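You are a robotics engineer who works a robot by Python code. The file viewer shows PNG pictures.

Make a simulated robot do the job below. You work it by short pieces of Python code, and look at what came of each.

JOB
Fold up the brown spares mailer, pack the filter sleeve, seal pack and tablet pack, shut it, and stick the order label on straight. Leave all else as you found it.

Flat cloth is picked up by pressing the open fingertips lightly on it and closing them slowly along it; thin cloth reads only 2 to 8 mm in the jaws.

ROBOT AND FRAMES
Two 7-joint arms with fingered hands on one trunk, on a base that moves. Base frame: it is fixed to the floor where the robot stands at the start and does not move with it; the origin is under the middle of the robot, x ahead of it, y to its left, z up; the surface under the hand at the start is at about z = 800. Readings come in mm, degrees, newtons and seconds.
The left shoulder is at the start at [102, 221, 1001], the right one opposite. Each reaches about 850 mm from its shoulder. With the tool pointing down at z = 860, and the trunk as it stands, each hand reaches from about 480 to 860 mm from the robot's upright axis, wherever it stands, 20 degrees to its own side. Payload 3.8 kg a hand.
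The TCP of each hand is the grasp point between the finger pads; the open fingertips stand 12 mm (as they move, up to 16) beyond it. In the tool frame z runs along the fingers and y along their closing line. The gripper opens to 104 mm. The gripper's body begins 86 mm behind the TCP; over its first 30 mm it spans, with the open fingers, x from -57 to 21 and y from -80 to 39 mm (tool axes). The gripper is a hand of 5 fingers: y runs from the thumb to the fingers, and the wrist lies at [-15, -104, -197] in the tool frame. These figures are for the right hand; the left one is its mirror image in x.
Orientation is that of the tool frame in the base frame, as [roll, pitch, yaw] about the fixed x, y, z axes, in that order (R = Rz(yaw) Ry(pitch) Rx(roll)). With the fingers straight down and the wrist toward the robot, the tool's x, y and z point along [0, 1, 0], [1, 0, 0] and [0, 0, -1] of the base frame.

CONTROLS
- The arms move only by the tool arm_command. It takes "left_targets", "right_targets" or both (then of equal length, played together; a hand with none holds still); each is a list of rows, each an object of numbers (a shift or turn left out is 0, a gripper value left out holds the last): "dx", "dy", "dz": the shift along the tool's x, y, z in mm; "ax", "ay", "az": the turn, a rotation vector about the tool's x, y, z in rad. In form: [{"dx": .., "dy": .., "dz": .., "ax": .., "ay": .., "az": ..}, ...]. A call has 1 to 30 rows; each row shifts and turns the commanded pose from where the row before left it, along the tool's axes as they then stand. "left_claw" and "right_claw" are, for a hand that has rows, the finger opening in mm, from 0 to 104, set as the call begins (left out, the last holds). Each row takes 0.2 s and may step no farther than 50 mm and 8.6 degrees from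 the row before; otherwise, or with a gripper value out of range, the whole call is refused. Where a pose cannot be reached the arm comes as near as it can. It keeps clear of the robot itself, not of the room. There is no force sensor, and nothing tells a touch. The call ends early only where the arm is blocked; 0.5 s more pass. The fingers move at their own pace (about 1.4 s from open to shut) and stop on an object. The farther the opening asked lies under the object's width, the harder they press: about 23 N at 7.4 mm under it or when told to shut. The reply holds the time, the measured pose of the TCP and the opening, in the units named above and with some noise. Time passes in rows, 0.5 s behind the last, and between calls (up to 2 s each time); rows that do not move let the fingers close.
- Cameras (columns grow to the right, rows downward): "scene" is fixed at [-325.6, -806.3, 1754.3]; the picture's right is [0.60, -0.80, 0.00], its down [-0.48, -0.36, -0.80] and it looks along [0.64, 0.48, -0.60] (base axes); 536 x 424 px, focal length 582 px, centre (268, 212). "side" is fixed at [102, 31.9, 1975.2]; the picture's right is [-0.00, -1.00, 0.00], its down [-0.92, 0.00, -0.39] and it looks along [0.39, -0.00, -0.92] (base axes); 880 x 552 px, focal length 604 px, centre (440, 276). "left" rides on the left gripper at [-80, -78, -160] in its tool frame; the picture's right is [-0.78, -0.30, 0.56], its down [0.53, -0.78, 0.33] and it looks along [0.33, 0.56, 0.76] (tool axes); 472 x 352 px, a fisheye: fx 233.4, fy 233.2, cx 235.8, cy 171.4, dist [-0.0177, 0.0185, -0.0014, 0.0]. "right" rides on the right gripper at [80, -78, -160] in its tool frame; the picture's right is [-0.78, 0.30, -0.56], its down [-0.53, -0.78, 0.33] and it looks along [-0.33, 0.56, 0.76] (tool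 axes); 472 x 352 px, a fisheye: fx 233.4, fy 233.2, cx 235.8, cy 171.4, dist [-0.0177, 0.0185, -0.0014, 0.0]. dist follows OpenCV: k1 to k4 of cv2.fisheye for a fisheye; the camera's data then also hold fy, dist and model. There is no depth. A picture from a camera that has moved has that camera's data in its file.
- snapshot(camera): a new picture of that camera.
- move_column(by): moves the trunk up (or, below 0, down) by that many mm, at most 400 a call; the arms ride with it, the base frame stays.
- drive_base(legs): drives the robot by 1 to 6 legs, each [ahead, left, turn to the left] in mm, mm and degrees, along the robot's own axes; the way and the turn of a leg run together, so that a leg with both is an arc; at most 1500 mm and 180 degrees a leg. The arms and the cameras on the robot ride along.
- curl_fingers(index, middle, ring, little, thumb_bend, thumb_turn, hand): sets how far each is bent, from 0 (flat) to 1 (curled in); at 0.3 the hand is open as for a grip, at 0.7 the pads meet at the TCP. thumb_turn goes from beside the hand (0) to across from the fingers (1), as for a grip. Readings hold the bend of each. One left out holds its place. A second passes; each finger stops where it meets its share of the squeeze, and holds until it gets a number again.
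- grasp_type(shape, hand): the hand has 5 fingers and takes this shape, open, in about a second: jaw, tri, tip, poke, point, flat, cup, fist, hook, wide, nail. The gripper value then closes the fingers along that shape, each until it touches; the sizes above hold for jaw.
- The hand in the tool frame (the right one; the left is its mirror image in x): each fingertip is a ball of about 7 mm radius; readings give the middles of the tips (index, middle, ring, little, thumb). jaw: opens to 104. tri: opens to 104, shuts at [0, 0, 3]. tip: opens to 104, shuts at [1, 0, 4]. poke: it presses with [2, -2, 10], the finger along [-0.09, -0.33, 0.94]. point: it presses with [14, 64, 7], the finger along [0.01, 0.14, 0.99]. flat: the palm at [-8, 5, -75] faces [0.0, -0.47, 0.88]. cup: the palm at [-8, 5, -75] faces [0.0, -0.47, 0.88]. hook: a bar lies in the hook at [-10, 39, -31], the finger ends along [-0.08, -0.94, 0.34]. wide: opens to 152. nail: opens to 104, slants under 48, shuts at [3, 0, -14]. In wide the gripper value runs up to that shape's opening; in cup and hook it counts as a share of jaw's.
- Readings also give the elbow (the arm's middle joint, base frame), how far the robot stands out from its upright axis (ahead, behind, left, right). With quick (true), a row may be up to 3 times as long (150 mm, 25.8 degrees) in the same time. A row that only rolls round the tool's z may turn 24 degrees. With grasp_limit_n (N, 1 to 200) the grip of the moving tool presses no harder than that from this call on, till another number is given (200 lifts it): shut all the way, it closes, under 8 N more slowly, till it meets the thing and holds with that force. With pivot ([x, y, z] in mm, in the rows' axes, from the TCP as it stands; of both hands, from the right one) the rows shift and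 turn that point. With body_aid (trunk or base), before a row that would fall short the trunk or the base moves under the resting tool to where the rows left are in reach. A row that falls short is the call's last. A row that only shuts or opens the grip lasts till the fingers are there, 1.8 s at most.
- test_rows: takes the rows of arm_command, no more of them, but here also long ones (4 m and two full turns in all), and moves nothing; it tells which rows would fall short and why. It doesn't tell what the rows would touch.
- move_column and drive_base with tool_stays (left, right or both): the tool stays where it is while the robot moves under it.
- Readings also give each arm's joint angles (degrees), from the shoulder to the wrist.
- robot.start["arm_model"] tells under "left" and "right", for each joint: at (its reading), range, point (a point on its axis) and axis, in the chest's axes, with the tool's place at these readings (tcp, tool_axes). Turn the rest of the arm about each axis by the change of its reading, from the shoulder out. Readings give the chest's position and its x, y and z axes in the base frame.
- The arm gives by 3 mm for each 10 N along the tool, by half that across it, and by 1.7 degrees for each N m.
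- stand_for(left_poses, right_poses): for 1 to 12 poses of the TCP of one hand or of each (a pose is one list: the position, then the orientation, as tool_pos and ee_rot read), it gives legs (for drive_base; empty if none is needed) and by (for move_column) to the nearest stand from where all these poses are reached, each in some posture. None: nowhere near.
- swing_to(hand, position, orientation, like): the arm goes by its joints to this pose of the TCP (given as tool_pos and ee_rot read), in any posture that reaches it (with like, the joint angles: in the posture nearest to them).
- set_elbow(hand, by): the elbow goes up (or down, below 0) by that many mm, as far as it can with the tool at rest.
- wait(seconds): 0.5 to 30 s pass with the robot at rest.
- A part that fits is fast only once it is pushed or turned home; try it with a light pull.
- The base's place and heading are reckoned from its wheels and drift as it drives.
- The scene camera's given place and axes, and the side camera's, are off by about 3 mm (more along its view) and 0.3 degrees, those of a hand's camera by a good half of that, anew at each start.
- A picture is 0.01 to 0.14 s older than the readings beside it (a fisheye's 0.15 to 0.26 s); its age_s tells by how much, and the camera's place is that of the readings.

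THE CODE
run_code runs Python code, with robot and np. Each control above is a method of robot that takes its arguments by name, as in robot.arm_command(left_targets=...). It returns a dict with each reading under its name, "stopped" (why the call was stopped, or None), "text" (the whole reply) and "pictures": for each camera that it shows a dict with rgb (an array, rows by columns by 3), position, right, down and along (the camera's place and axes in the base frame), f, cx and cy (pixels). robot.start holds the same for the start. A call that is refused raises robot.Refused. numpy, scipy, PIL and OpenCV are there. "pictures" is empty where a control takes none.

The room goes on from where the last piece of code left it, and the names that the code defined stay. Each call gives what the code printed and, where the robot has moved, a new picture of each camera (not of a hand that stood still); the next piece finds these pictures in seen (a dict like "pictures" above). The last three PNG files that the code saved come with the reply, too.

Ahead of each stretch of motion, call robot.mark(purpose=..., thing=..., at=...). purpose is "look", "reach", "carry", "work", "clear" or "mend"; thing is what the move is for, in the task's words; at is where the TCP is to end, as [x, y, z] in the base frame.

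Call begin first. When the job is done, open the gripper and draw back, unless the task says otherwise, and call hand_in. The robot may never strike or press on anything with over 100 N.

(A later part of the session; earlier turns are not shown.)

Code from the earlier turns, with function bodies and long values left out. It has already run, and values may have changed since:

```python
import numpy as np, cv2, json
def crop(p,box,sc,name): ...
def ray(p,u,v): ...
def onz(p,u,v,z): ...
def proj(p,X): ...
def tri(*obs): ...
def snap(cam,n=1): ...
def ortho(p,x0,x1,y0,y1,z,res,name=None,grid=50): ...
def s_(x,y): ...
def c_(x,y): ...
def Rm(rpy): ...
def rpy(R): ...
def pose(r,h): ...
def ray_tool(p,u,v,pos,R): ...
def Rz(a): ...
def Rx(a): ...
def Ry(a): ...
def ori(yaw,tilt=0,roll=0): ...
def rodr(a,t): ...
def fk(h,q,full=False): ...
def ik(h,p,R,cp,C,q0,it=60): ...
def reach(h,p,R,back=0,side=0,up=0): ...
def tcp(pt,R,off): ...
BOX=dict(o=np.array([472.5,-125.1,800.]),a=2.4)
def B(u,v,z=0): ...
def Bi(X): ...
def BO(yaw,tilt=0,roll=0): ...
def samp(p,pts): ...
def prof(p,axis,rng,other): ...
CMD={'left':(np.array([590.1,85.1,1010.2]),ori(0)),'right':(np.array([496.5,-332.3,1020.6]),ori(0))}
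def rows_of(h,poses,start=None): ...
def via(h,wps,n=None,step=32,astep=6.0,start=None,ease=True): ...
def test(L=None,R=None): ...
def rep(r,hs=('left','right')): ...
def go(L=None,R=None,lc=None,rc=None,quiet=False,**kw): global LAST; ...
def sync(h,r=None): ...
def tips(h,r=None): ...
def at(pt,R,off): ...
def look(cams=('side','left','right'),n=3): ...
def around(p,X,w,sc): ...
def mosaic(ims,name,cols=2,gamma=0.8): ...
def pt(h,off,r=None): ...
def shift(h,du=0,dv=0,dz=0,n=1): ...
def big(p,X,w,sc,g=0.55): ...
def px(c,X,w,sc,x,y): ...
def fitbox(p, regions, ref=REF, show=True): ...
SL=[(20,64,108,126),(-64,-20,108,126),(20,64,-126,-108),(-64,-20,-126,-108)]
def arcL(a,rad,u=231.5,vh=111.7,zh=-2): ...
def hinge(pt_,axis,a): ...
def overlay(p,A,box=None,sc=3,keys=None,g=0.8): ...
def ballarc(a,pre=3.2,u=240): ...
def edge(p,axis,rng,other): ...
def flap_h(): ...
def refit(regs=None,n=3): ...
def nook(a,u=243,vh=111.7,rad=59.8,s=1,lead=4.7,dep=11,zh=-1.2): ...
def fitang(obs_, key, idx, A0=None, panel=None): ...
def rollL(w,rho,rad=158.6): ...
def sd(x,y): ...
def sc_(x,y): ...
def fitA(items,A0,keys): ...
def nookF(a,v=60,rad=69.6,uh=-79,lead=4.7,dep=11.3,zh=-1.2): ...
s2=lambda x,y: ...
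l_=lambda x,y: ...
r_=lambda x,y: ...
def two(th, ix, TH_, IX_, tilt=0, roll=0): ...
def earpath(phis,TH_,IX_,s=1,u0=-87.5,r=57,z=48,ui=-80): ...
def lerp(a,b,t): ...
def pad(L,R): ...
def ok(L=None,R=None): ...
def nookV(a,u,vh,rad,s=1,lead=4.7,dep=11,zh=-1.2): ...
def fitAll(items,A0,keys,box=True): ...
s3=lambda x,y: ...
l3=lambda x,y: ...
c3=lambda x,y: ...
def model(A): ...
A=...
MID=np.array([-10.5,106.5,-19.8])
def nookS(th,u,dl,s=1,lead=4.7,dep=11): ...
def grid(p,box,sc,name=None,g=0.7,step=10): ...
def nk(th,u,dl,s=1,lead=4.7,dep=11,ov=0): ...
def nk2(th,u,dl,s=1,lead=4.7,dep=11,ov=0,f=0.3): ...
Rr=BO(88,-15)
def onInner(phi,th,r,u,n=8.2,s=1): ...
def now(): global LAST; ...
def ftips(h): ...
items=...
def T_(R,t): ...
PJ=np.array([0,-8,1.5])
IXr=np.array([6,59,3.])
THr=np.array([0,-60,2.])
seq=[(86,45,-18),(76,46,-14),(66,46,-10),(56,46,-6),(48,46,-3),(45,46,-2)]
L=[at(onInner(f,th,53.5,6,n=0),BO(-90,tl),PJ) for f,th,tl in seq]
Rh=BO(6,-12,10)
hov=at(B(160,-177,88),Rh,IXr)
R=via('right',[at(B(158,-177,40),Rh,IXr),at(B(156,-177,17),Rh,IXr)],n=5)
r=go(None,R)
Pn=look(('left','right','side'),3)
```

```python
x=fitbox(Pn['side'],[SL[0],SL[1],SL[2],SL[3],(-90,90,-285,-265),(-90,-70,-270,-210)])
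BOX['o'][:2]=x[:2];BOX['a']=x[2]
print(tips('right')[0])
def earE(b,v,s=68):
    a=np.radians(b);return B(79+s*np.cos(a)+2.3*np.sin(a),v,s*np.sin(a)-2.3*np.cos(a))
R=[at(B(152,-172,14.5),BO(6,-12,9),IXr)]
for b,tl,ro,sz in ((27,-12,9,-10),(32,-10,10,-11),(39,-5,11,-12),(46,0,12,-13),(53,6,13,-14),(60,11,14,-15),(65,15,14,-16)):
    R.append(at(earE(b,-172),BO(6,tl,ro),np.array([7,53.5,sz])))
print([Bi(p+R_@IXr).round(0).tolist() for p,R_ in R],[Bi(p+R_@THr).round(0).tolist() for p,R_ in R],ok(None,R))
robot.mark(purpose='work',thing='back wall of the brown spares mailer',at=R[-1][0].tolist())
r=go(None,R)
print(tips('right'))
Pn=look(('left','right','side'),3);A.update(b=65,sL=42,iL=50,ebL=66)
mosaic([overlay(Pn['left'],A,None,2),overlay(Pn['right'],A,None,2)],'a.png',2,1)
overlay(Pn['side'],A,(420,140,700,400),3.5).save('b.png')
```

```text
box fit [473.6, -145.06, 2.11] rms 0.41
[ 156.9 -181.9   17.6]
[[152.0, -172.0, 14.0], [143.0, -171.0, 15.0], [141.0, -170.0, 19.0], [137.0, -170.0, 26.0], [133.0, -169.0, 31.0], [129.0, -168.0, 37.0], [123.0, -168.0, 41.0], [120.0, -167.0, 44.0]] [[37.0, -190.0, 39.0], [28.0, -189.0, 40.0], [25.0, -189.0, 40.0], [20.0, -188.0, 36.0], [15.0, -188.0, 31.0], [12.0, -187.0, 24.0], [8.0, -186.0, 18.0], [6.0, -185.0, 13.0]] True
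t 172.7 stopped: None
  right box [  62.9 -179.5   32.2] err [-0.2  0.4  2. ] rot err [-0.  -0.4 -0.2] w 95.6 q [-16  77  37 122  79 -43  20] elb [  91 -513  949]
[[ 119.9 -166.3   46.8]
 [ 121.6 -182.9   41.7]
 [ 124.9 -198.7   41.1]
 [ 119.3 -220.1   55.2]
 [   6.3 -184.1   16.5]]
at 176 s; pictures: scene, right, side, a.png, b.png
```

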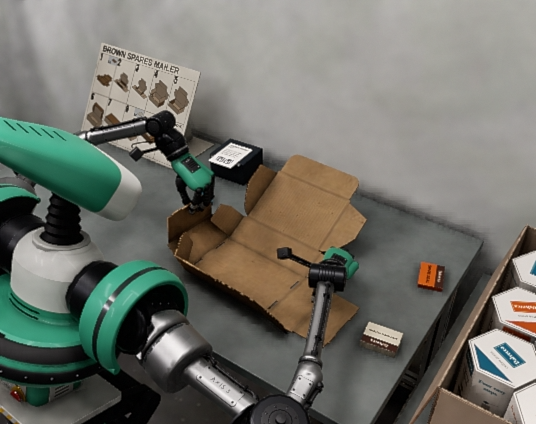

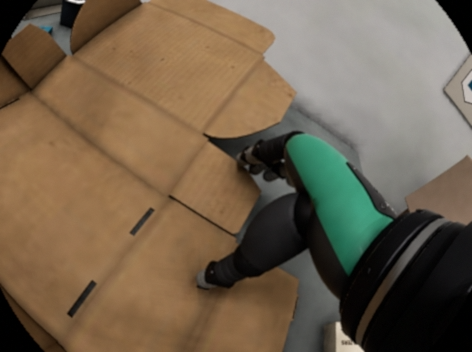

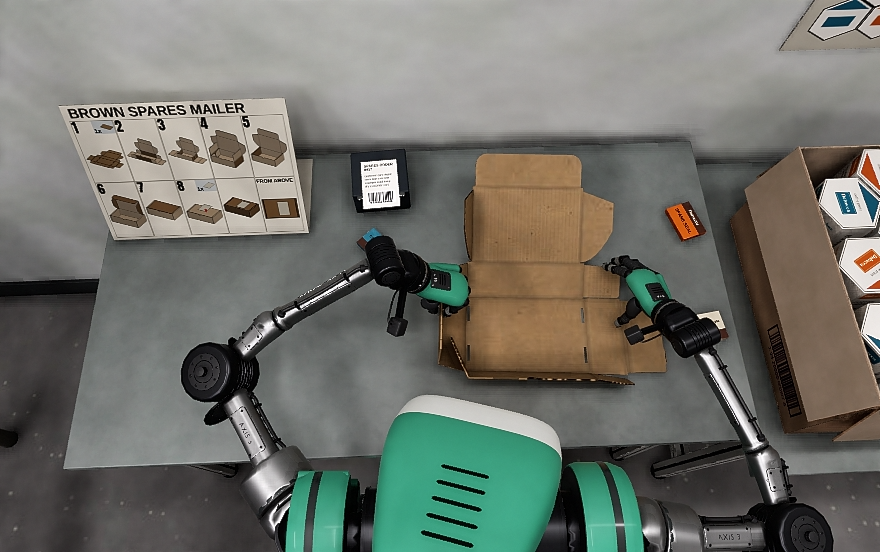

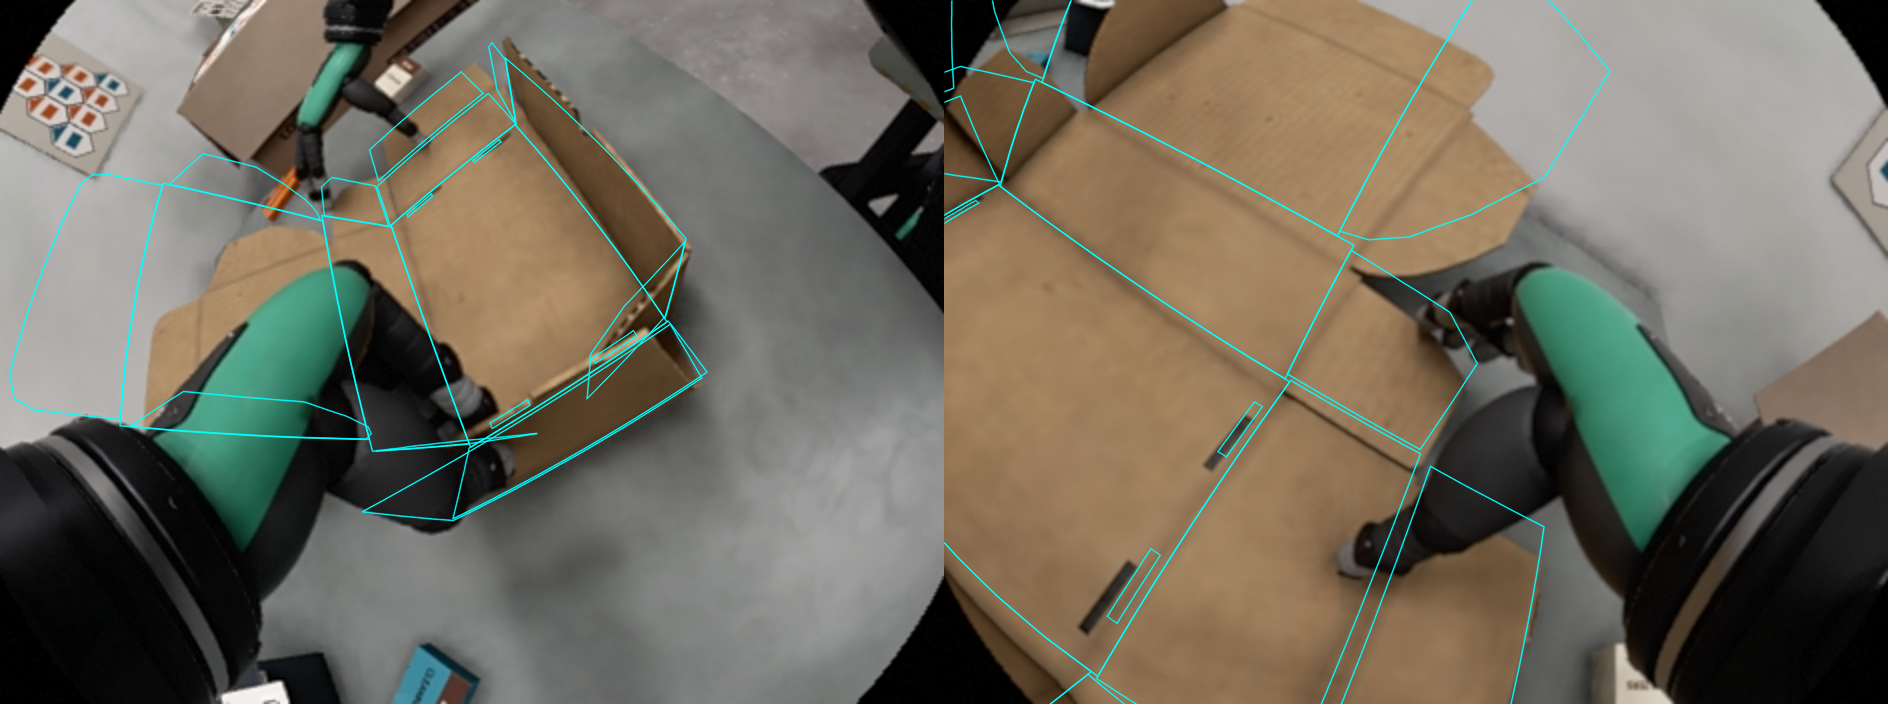

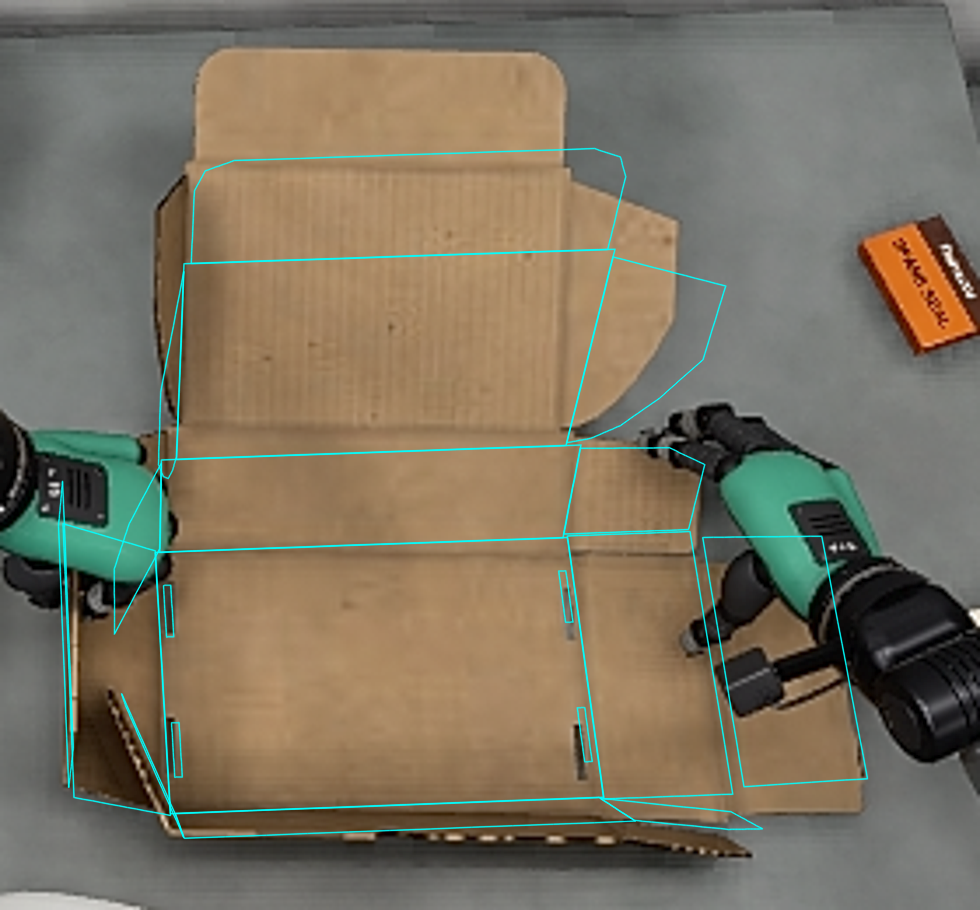

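```python
Pn=look(('left','right','side'),4)
grid(Pn['right'],(40,100,330,352),5,'a.png')
grid(Pn['side'],(540,240,690,400),8,'b.png')
grid(Pn['left'],(130,10,300,140),8,'c.png')
```

```text
at 181 s; pictures: a.png, b.png, c.png
```

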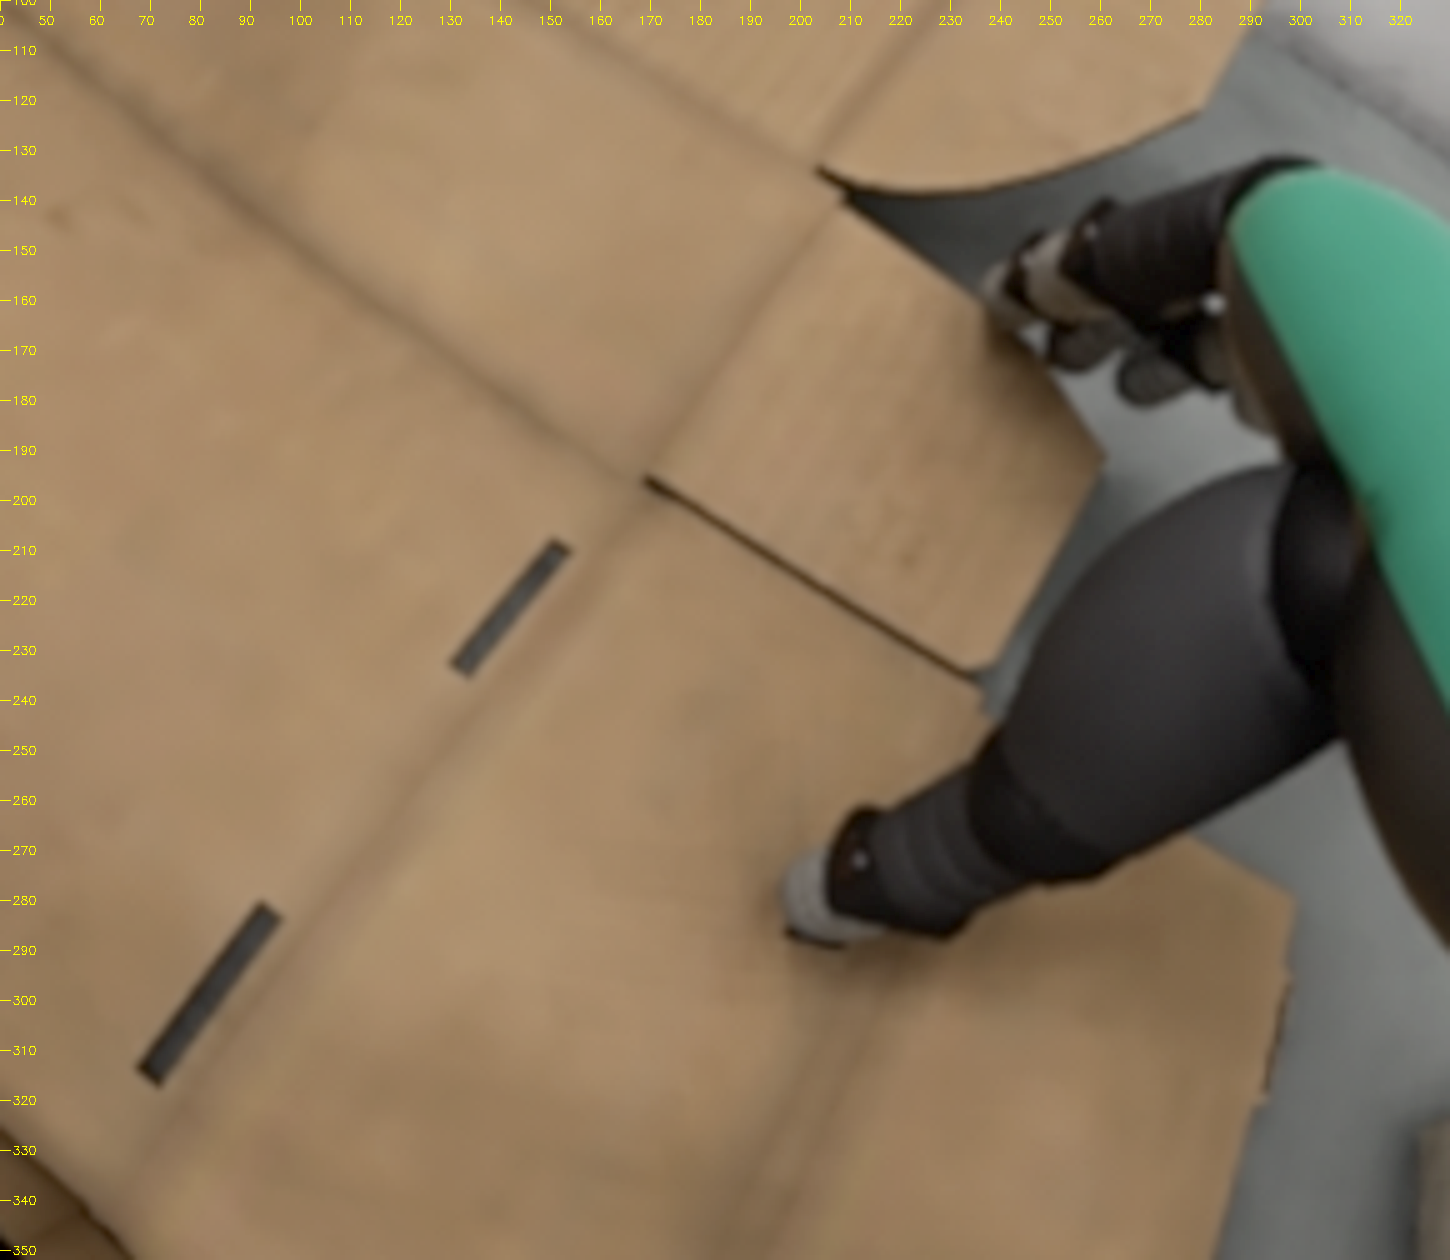

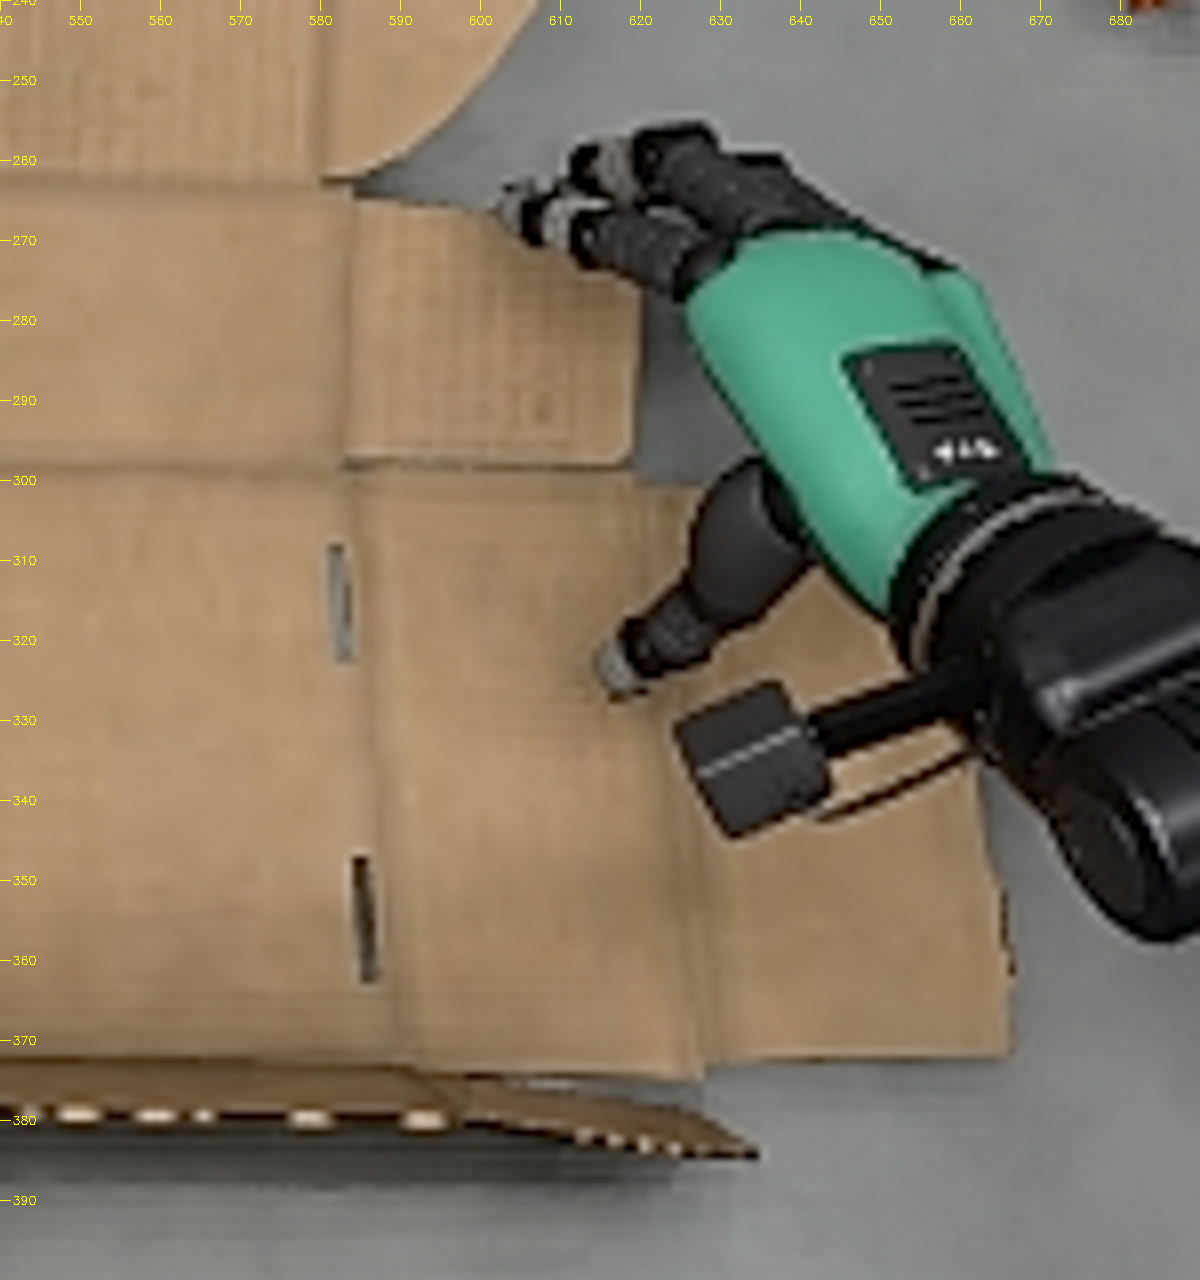

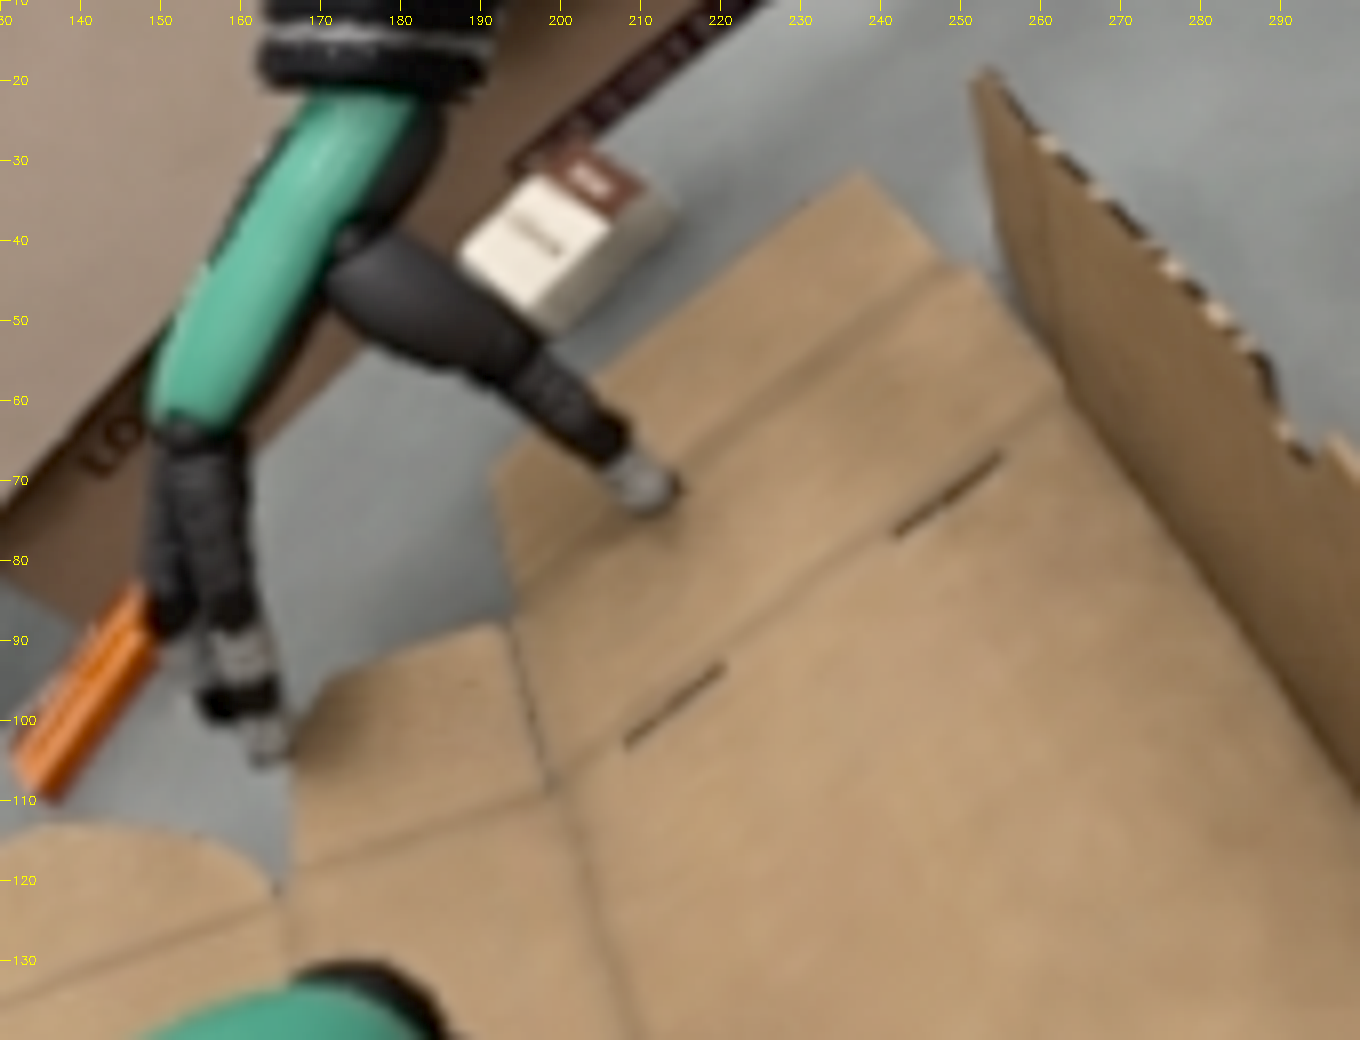

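```python
pl,pr,ps=Pn['left'],Pn['right'],Pn['side']
D=dict(slotB=[(pr,142.3,221.5),(ps,582.6,315.4),(pl,214.5,98)],slotF=[(pr,81.8,298.5),(ps,585.6,355),(pl,248.5,72)],earRoot=[(pr,169.5,196),(ps,583,298),(pl,198.7,109)],earTop=[(pr,209,140.5),(ps,584.3,265)],earTip=[(pr,261.3,191.3),(pl,171,95)],cornerF=[(ps,666.3,371.7),(pl,237.5,31.3)],cornerB=[(pr,299,280),(pl,191.3,68.5)])
for k,o in D.items():
    X,e=tri(*o);print(k,Bi(X),e)
print(ftips('right'),ftips('left')[[0,4]])
```

```text
slotB [  30.  -117.3    1.5] [1.3, 0.3, 1.5]
slotF [ -53.1 -112.3    2.3] [1.2, 0.3, 0.9]
earRoot [  69.2 -123.6    1. ] [1.2, 0.7, 0.5]
earTop [ 128.3 -127.3   36.7] [1.4, 1.4]
earTip [ 110.1 -199.4   27.3] [1.6, 1.6]
cornerF [ -93.5 -267.5    1.4] [0.3, 0.3]
cornerB [  52.  -275.5    0.5] [1.4, 1.4]
[[ 119.3 -167.4   44. ]
 [ 122.7 -183.6   39. ]
 [ 126.1 -199.7   39. ]
 [ 120.4 -220.5   53. ]
 [   6.6 -184.3   14. ]] [[  6.6 167.9 110. ]
 [ 12.  179.7 111. ]]
at 183 s; pictures: scene, side
```

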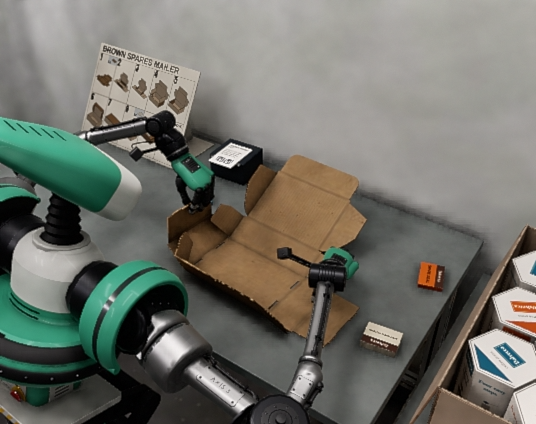

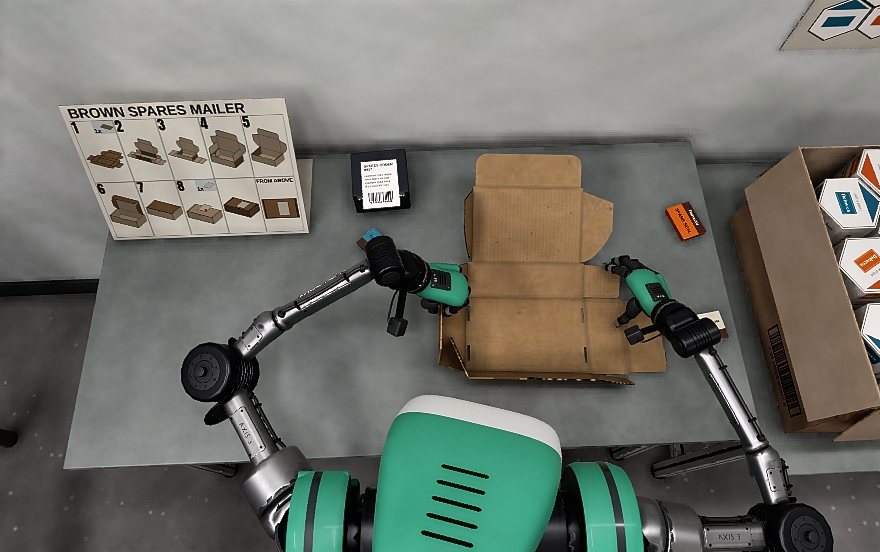

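```python
BOX['o']=B(-4.8,2.0,0);BOX['a']-=3.3
x=fitbox(Pn['side'],[SL[0],SL[1],SL[2],SL[3],(-90,-40,-285,-265),(-90,-70,-270,-210)])
BOX['o'][:2]=x[:2];BOX['a']=x[2];print(BOX,ftips('right')[[0,4]])
Rp=BO(6,4.5,10)
pin=at(B(29,-183,3.0),Rp,THr)
print(Bi(pin[0]+Rp@IXr))
R=via('right',[at(B(146,-168,47),BO(6,11,12),IXr),at(B(151,-169,36),BO(6,7,11),IXr),at(B(30,-183,11),Rp,THr)],n=5)+[at(B(29,-183,6.5),Rp,THr),pin]
print([Bi(p+R_@IXr).round(0).tolist() for p,R_ in R],[Bi(p+R_@THr).round(0).tolist() for p,R_ in R],ok(None,R))
robot.mark(purpose='mend',thing='back wall of the brown spares mailer (right ear)',at=R[-1][0].tolist())
r=go(None,R)
print(r['right_fingertips'],tips('right'))
Pn=look(('left','right'),2);A.update(b=30,sL=42,iL=50,ebL=58)
mosaic([overlay(Pn['left'],A,(110,0,330,200),4),overlay(Pn['right'],A,(120,100,340,300),4)],'a.png',2,1)
```

```text
box fit [467.58, -144.24, -0.62] rms 0.36
{'o': array([ 467.6, -144.2,  800. ]), 'a': np.float64(-0.6229329700066795)} [[ 133.2 -162.3   44. ]
 [  21.4 -184.5   14. ]]
[ 146.3 -164.6   12.4]
[[138.0, -164.0, 47.0], [144.0, -167.0, 48.0], [150.0, -169.0, 42.0], [151.0, -168.0, 32.0], [147.0, -165.0, 20.0], [146.0, -165.0, 16.0], [146.0, -165.0, 12.0]] [[25.0, -186.0, 18.0], [29.0, -186.0, 23.0], [33.0, -187.0, 24.0], [34.0, -187.0, 19.0], [30.0, -183.0, 11.0], [29.0, -183.0, 6.0], [29.0, -183.0, 3.0]] True
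t 187.7 stopped: None
  right box [  89.9 -176.6   16.6] err [1.6 0.5 6.9] rot err [ 0.   0.3 -0.2] w 95.7 q [-16  93  33 117  81 -46  31] elb [ 140 -512 1016]
[[6.0, 59.4, 1.7], [-10.6, 58.4, 3.8], [-26.4, 59.9, 0.9], [-42.8, 56.2, -19.3], [0.9, -60.4, 1.1]] [[ 148.3 -164.5   20.4]
 [ 149.3 -180.4   15.3]
 [ 152.4 -196.2   15.6]
 [ 149.4 -216.3   32.3]
 [  30.  -181.6   11.2]]
at 189 s; pictures: scene, right, side, a.png
```

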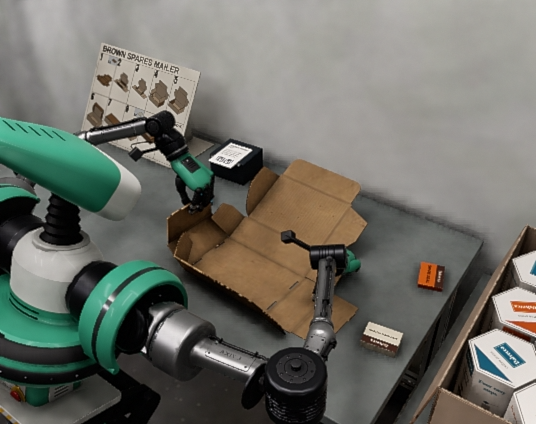

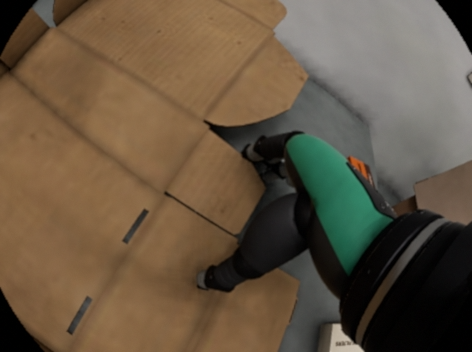

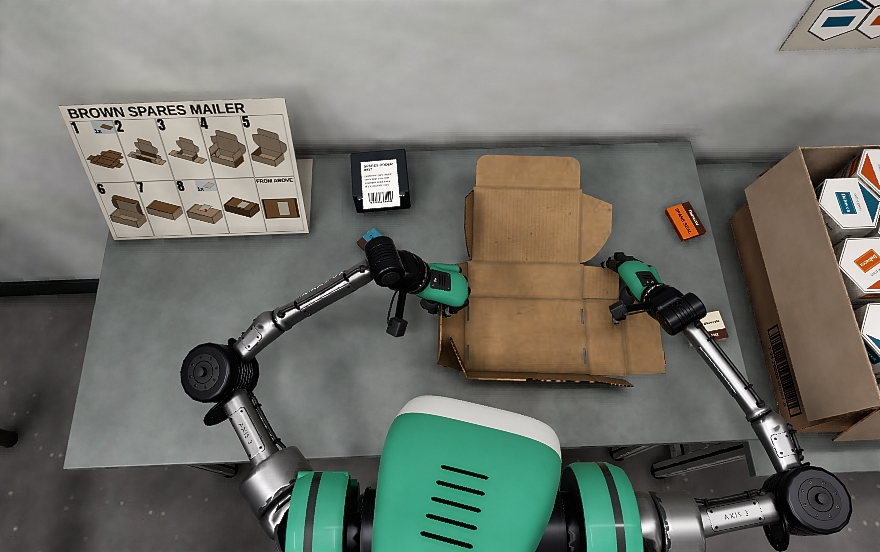

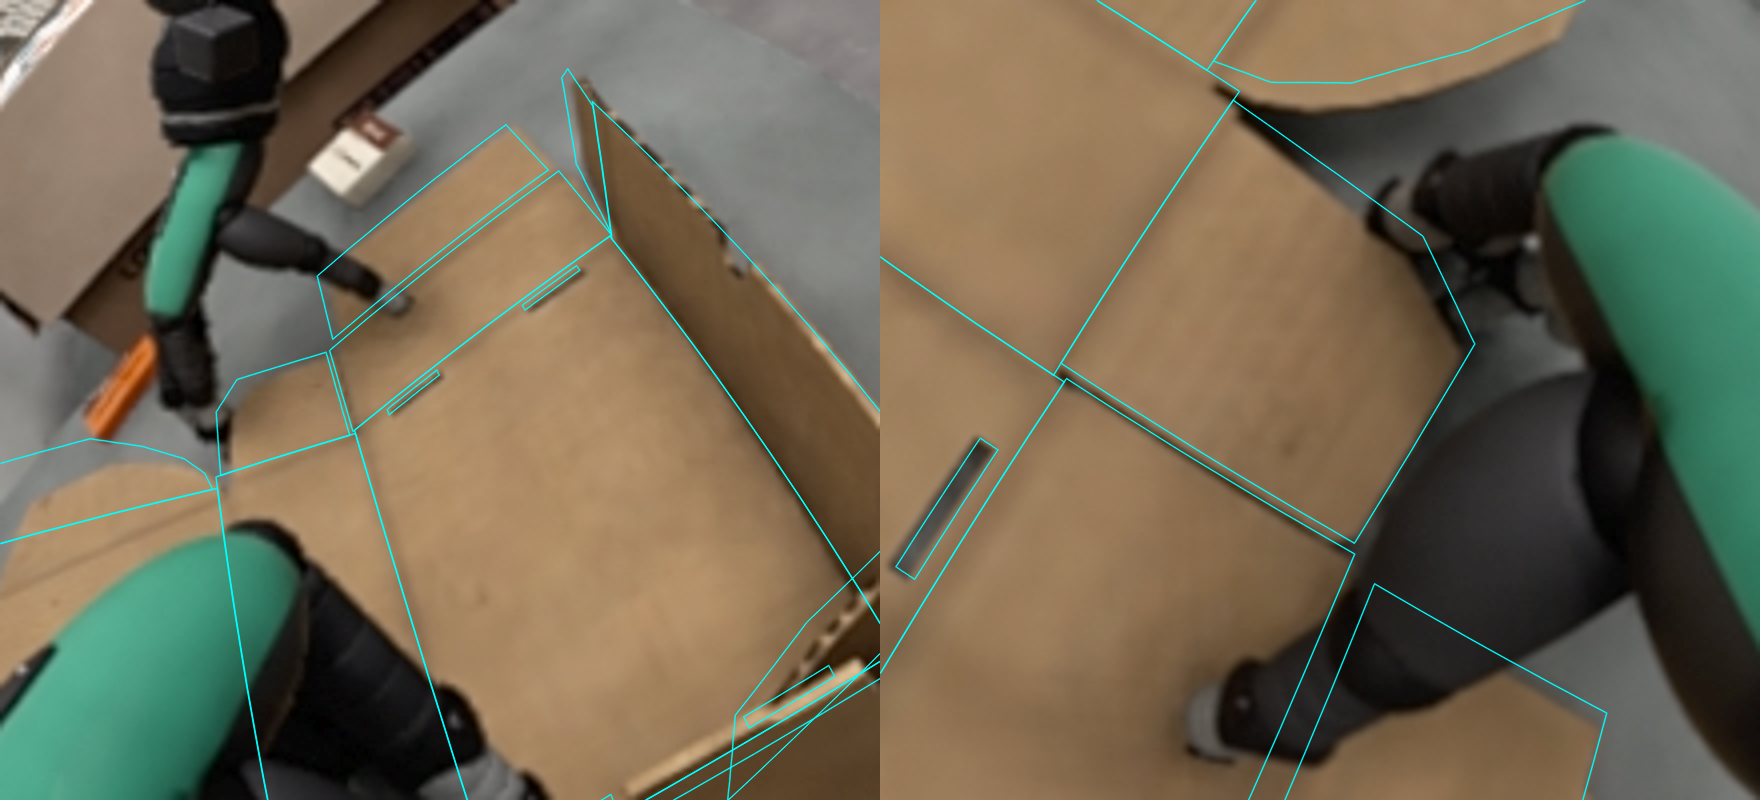

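```python
Pn=look(('left','right','side'),3);pl,pr,ps=Pn['left'],Pn['right'],Pn['side']
items=[((pr,120+(1238-880)/4,100+117/4),'ebR',4),((pr,120+(1462-880)/4,100+350/4),'ebR',2),((pl,110+246/4,391/4),'ebR',2)]
A2=fitAll(items,dict(A,ebR=0),['b','ebR'],box=False)
print(model(A2)['ebR'].round(1),ftips('right'))
mosaic([overlay(pl,A2,(140,70,210,140),12,keys=['ebR']),overlay(pr,A2,(200,120,290,210),9.3,keys=['ebR'])],'a.png',2,0.8)
```

```text
{'o': array([ 467.6, -144.2,  800. ]), 'a': np.float64(-0.6229329700066795)} {'dL': 76, 'b': 23.9, 'l': 7, 'f': 66, 'efL': 68, 'efR': -8, 'ebL': 58, 'iL': 50, 'sL': 42, 'ebR': -0.5} res [-3.1 -0.4 -0.3 -0.4 -0.2 -0.2]
[[  81.7 -120.3    1.2]
 [  82.  -195.     0.6]
 [ 129.5 -195.    21.7]
 [ 142.3 -172.    27.5]
 [ 143.9 -120.3   28.8]] [[ 140.2 -165.2   11. ]
 [ 148.4 -181.2    9. ]
 [ 151.6 -197.1    9. ]
 [ 147.8 -217.2   26. ]
 [  30.4 -183.4    4. ]]
at 194 s; pictures: scene, side, a.png
```

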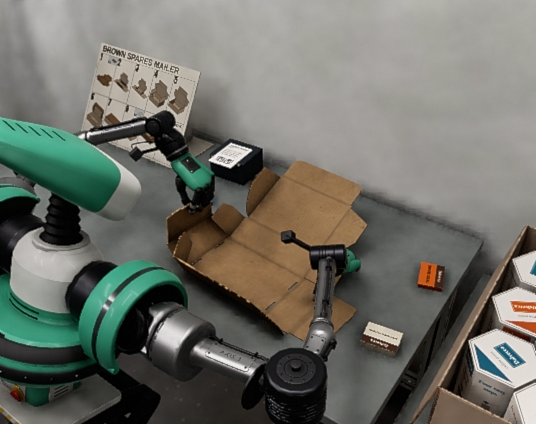

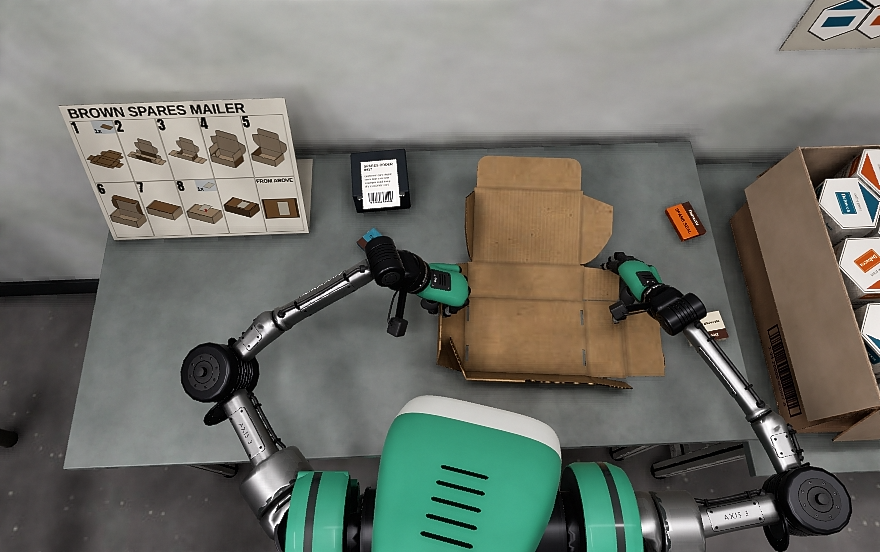

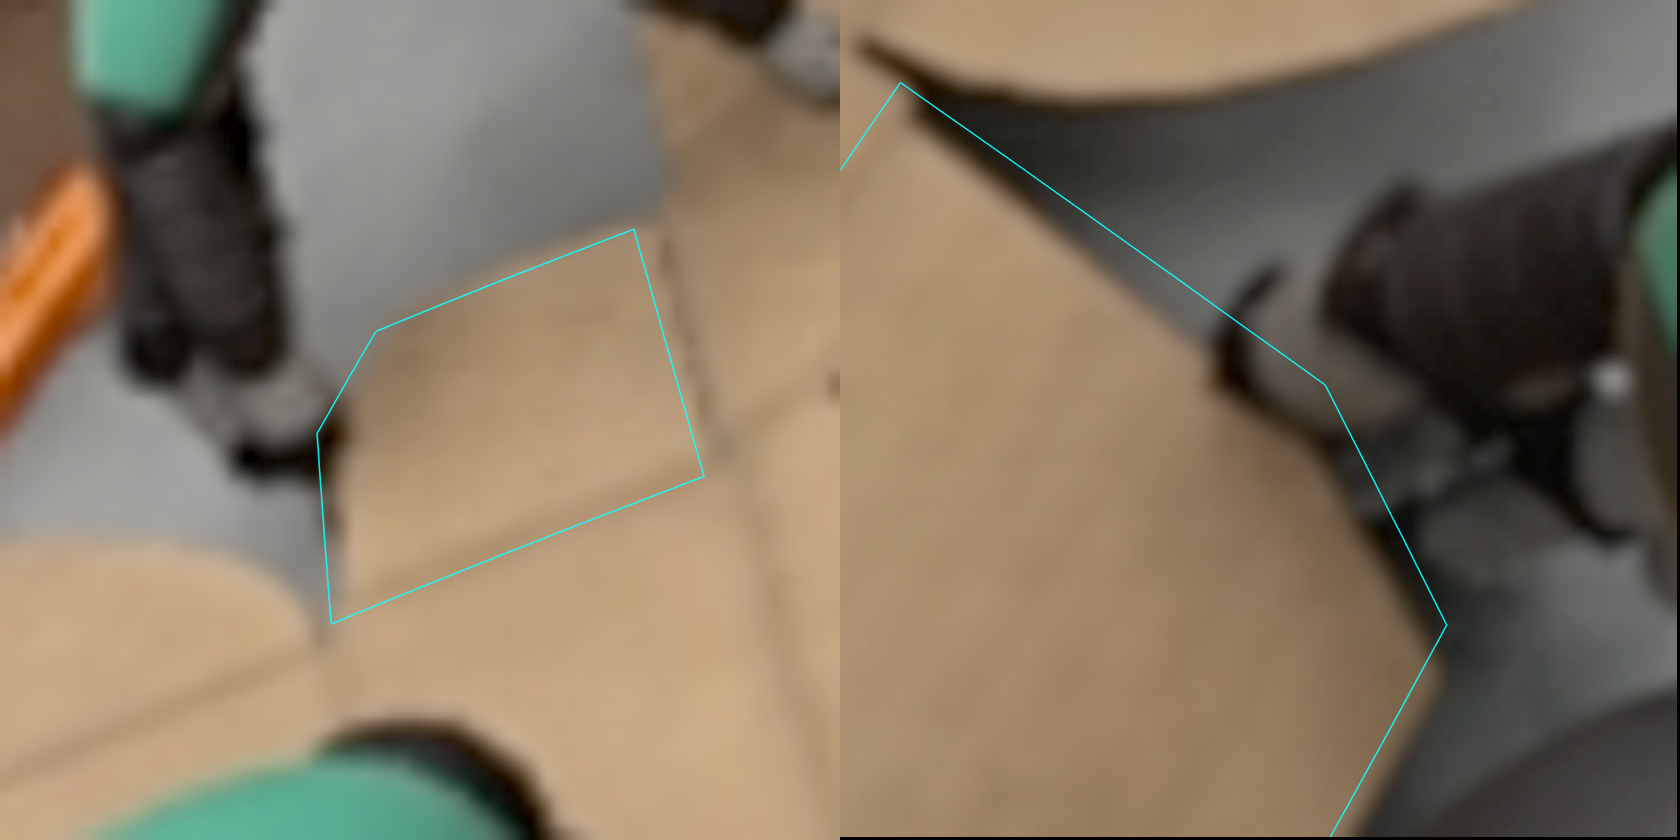

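```python
r=robot.wait(seconds=0.5);LAST=r;rep(r)
print(r['right_fingertips'],r['right_bend'],tips('right'))
print(r['left_fingertips'],tips('left'))
Pn=look(('left','right','side','scene'),2)
x=fitbox(Pn['side'],[SL[0],SL[1],SL[3],(-90,-40,-285,-265),(-90,-70,-270,-210)])
mosaic([grid(Pn['scene'],(290,220,400,330),8),grid(Pn['right'],(190,100,310,220),7.3)],'a.png',2,1)
```

```text
t 196.7 stopped: None
  left box [  9.9 165.2 111.8] err [ 0.4  2.  -0.2] rot err [-0.1 -0.2  0.1] w 0.0 q [107  41 -70 107 107 -76 -22] elb [ 341  391 1005]
  right box [  89.9 -176.8   16.9] err [1.5 0.3 7.2] rot err [-0.1  0.3 -0.4] w 92.7 q [-16  93  33 117  81 -46  31] elb [ 140 -512 1016]
[[5.1, 52.7, 4.4], [-10.6, 58.4, 3.8], [-26.4, 59.9, 0.9], [-42.8, 56.2, -19.3], [-0.1, -58.4, 0.9]] [0.34, 0.3, 0.3, 0.31, 0.38, 0.97] [[ 141.9 -165.9   17.3]
 [ 149.2 -180.8   15.7]
 [ 152.2 -196.7   15.9]
 [ 149.2 -216.7   32.7]
 [  31.9 -182.4   11.7]]
[[-5.4, -3.7, 2.1], [10.5, -2.7, 1.9], [27.9, 0.3, 0.3], [42.0, 1.4, -12.2], [-1.2, -15.8, 1.8]] [[  4.4 168.7 109.8]
 [ 20.3 168.3 110. ]
 [ 37.8 165.9 111.6]
 [ 51.9 164.9 124.1]
 [  8.1 181.  110.5]]
box fit [464.58, -141.74, -1.82] rms 0.38
at 200 s; pictures: scene, side, a.png
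```

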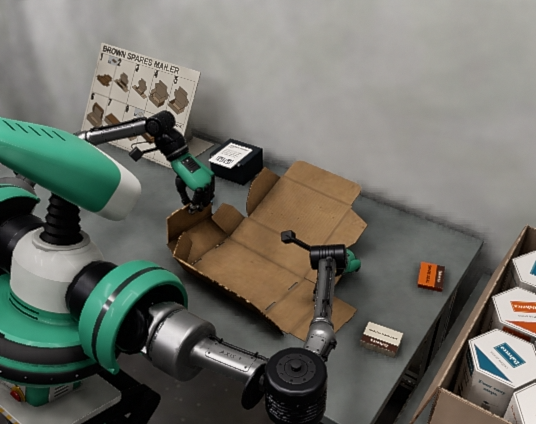

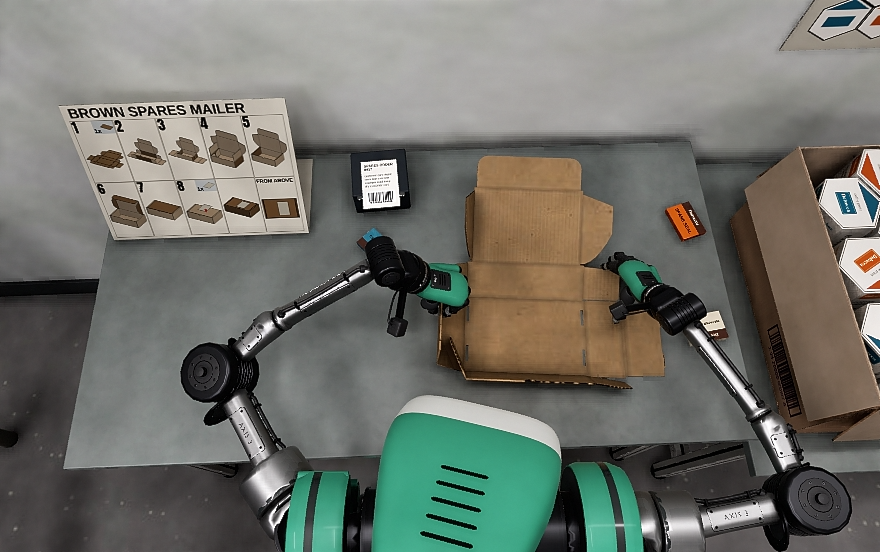

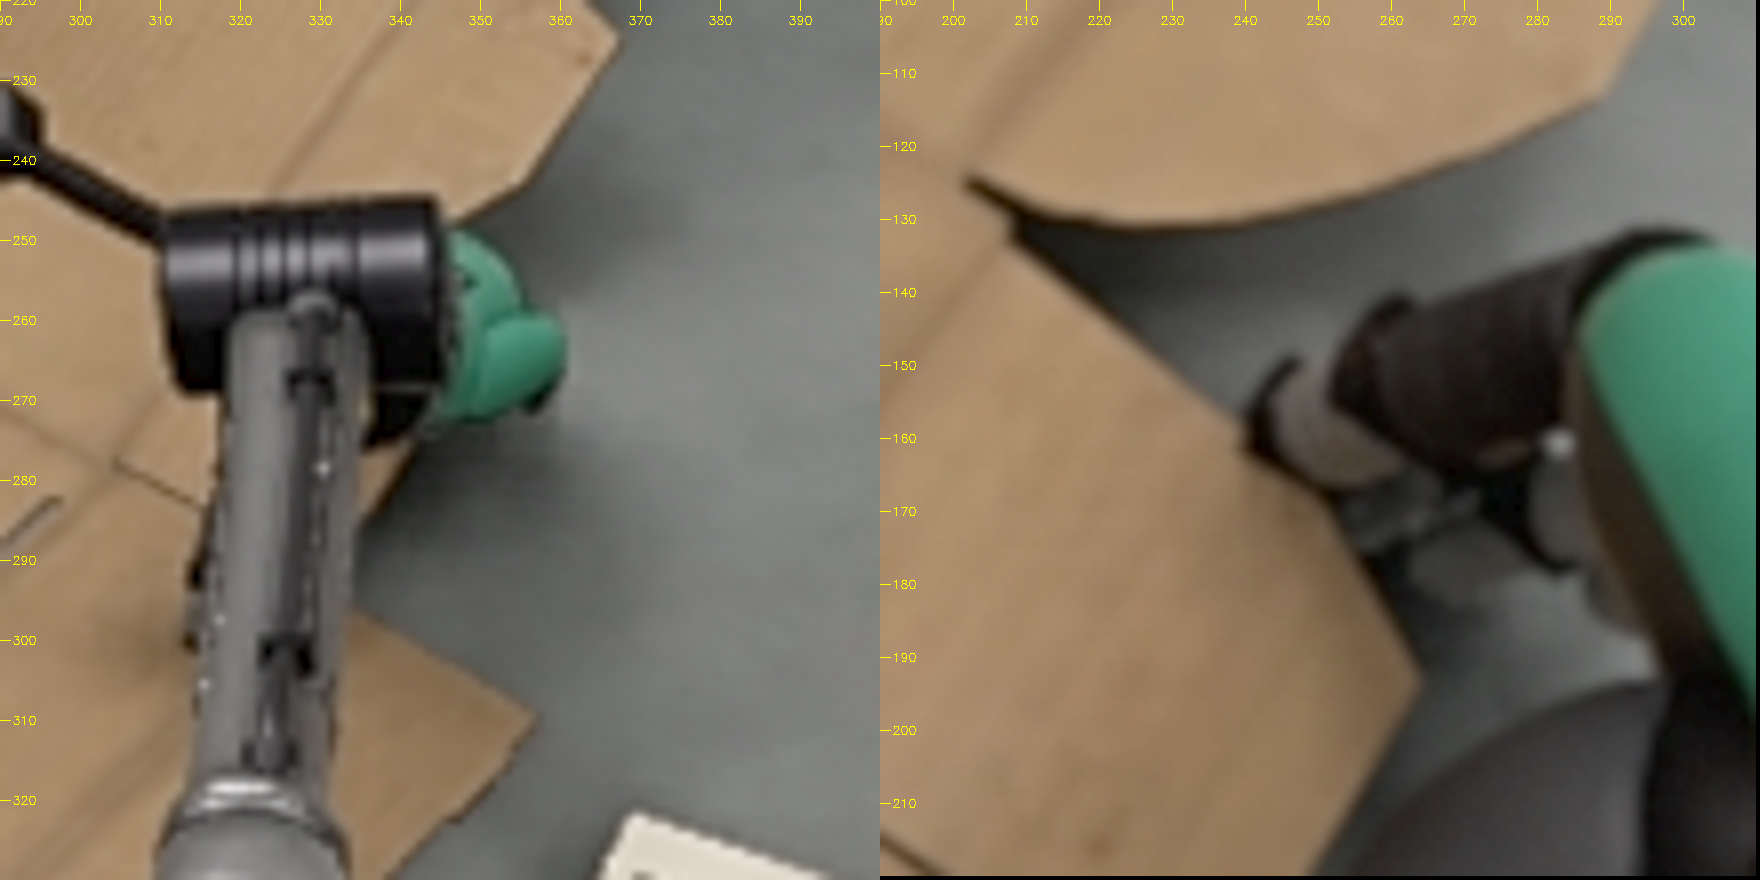

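```python
thW=CMD['right'][0]+CMD['right'][1]@THr;a0=BOX['a']
R=[at(thW+[0,0,dz],ori(6+a0,tl,ro),THr) for tl,ro,dz in ((8,10.5,0.3),(12,11,0.7),(16,12,1.1),(20,13,1.5),(23,14,2))]
robot.mark(purpose='work',thing='back wall of the brown spares mailer',at=R[-1][0].tolist())
r=robot.curl_fingers(index=0.42,hand='right');LAST=r;print(r['right_fingertips'],r['right_bend'])
r=go(None,R)
print(r['right_fingertips'],r['right_bend'],tips('right'))
Pn=look(('left','right','side'),2)
BOX['o'][:2]=x[:2];BOX['a']=x[2]
x=fitbox(Pn['side'],[SL[0],SL[1],SL[3],(-90,-40,-285,-265),(-90,-70,-270,-210)]);BOX['o'][:2]=x[:2];BOX['a']=x[2]
A.update(b=60)
mosaic([overlay(Pn['left'],A,None,2),overlay(Pn['right'],A,None,2)],'a.png',2,1)
```

```text
[[5.8, 55.2, 2.6], [-10.6, 58.4, 3.8], [-26.4, 59.9, 0.9], [-42.8, 56.2, -19.3], [0.0, -57.7, -0.8]] [0.34, 0.3, 0.3, 0.31, 0.38, 0.97]
t 202.6 stopped: None
  right box [  81.2 -177.1   34.9] err [-2.1  0.7  4.7] rot err [-0.3  0.5 -0.2] w 97.4 q [-19  72  38 126  70 -37  24] elb [  76 -502  930]
[[6.9, 54.4, 1.5], [-10.6, 58.4, 3.8], [-26.4, 59.9, 0.9], [-42.8, 56.2, -19.3], [-0.5, -58.0, -0.1]] [0.35, 0.3, 0.3, 0.31, 0.38, 0.97] [[ 130.4 -164.9   55.9]
 [ 138.2 -180.7   51.5]
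 [ 141.5 -196.4   51.2]
 [ 134.3 -218.    64.3]
 [  27.9 -183.1   12.7]]
box fit [464.7, -141.59, -1.78] rms 0.35
at 203 s; pictures: scene, right, side, a.png
```

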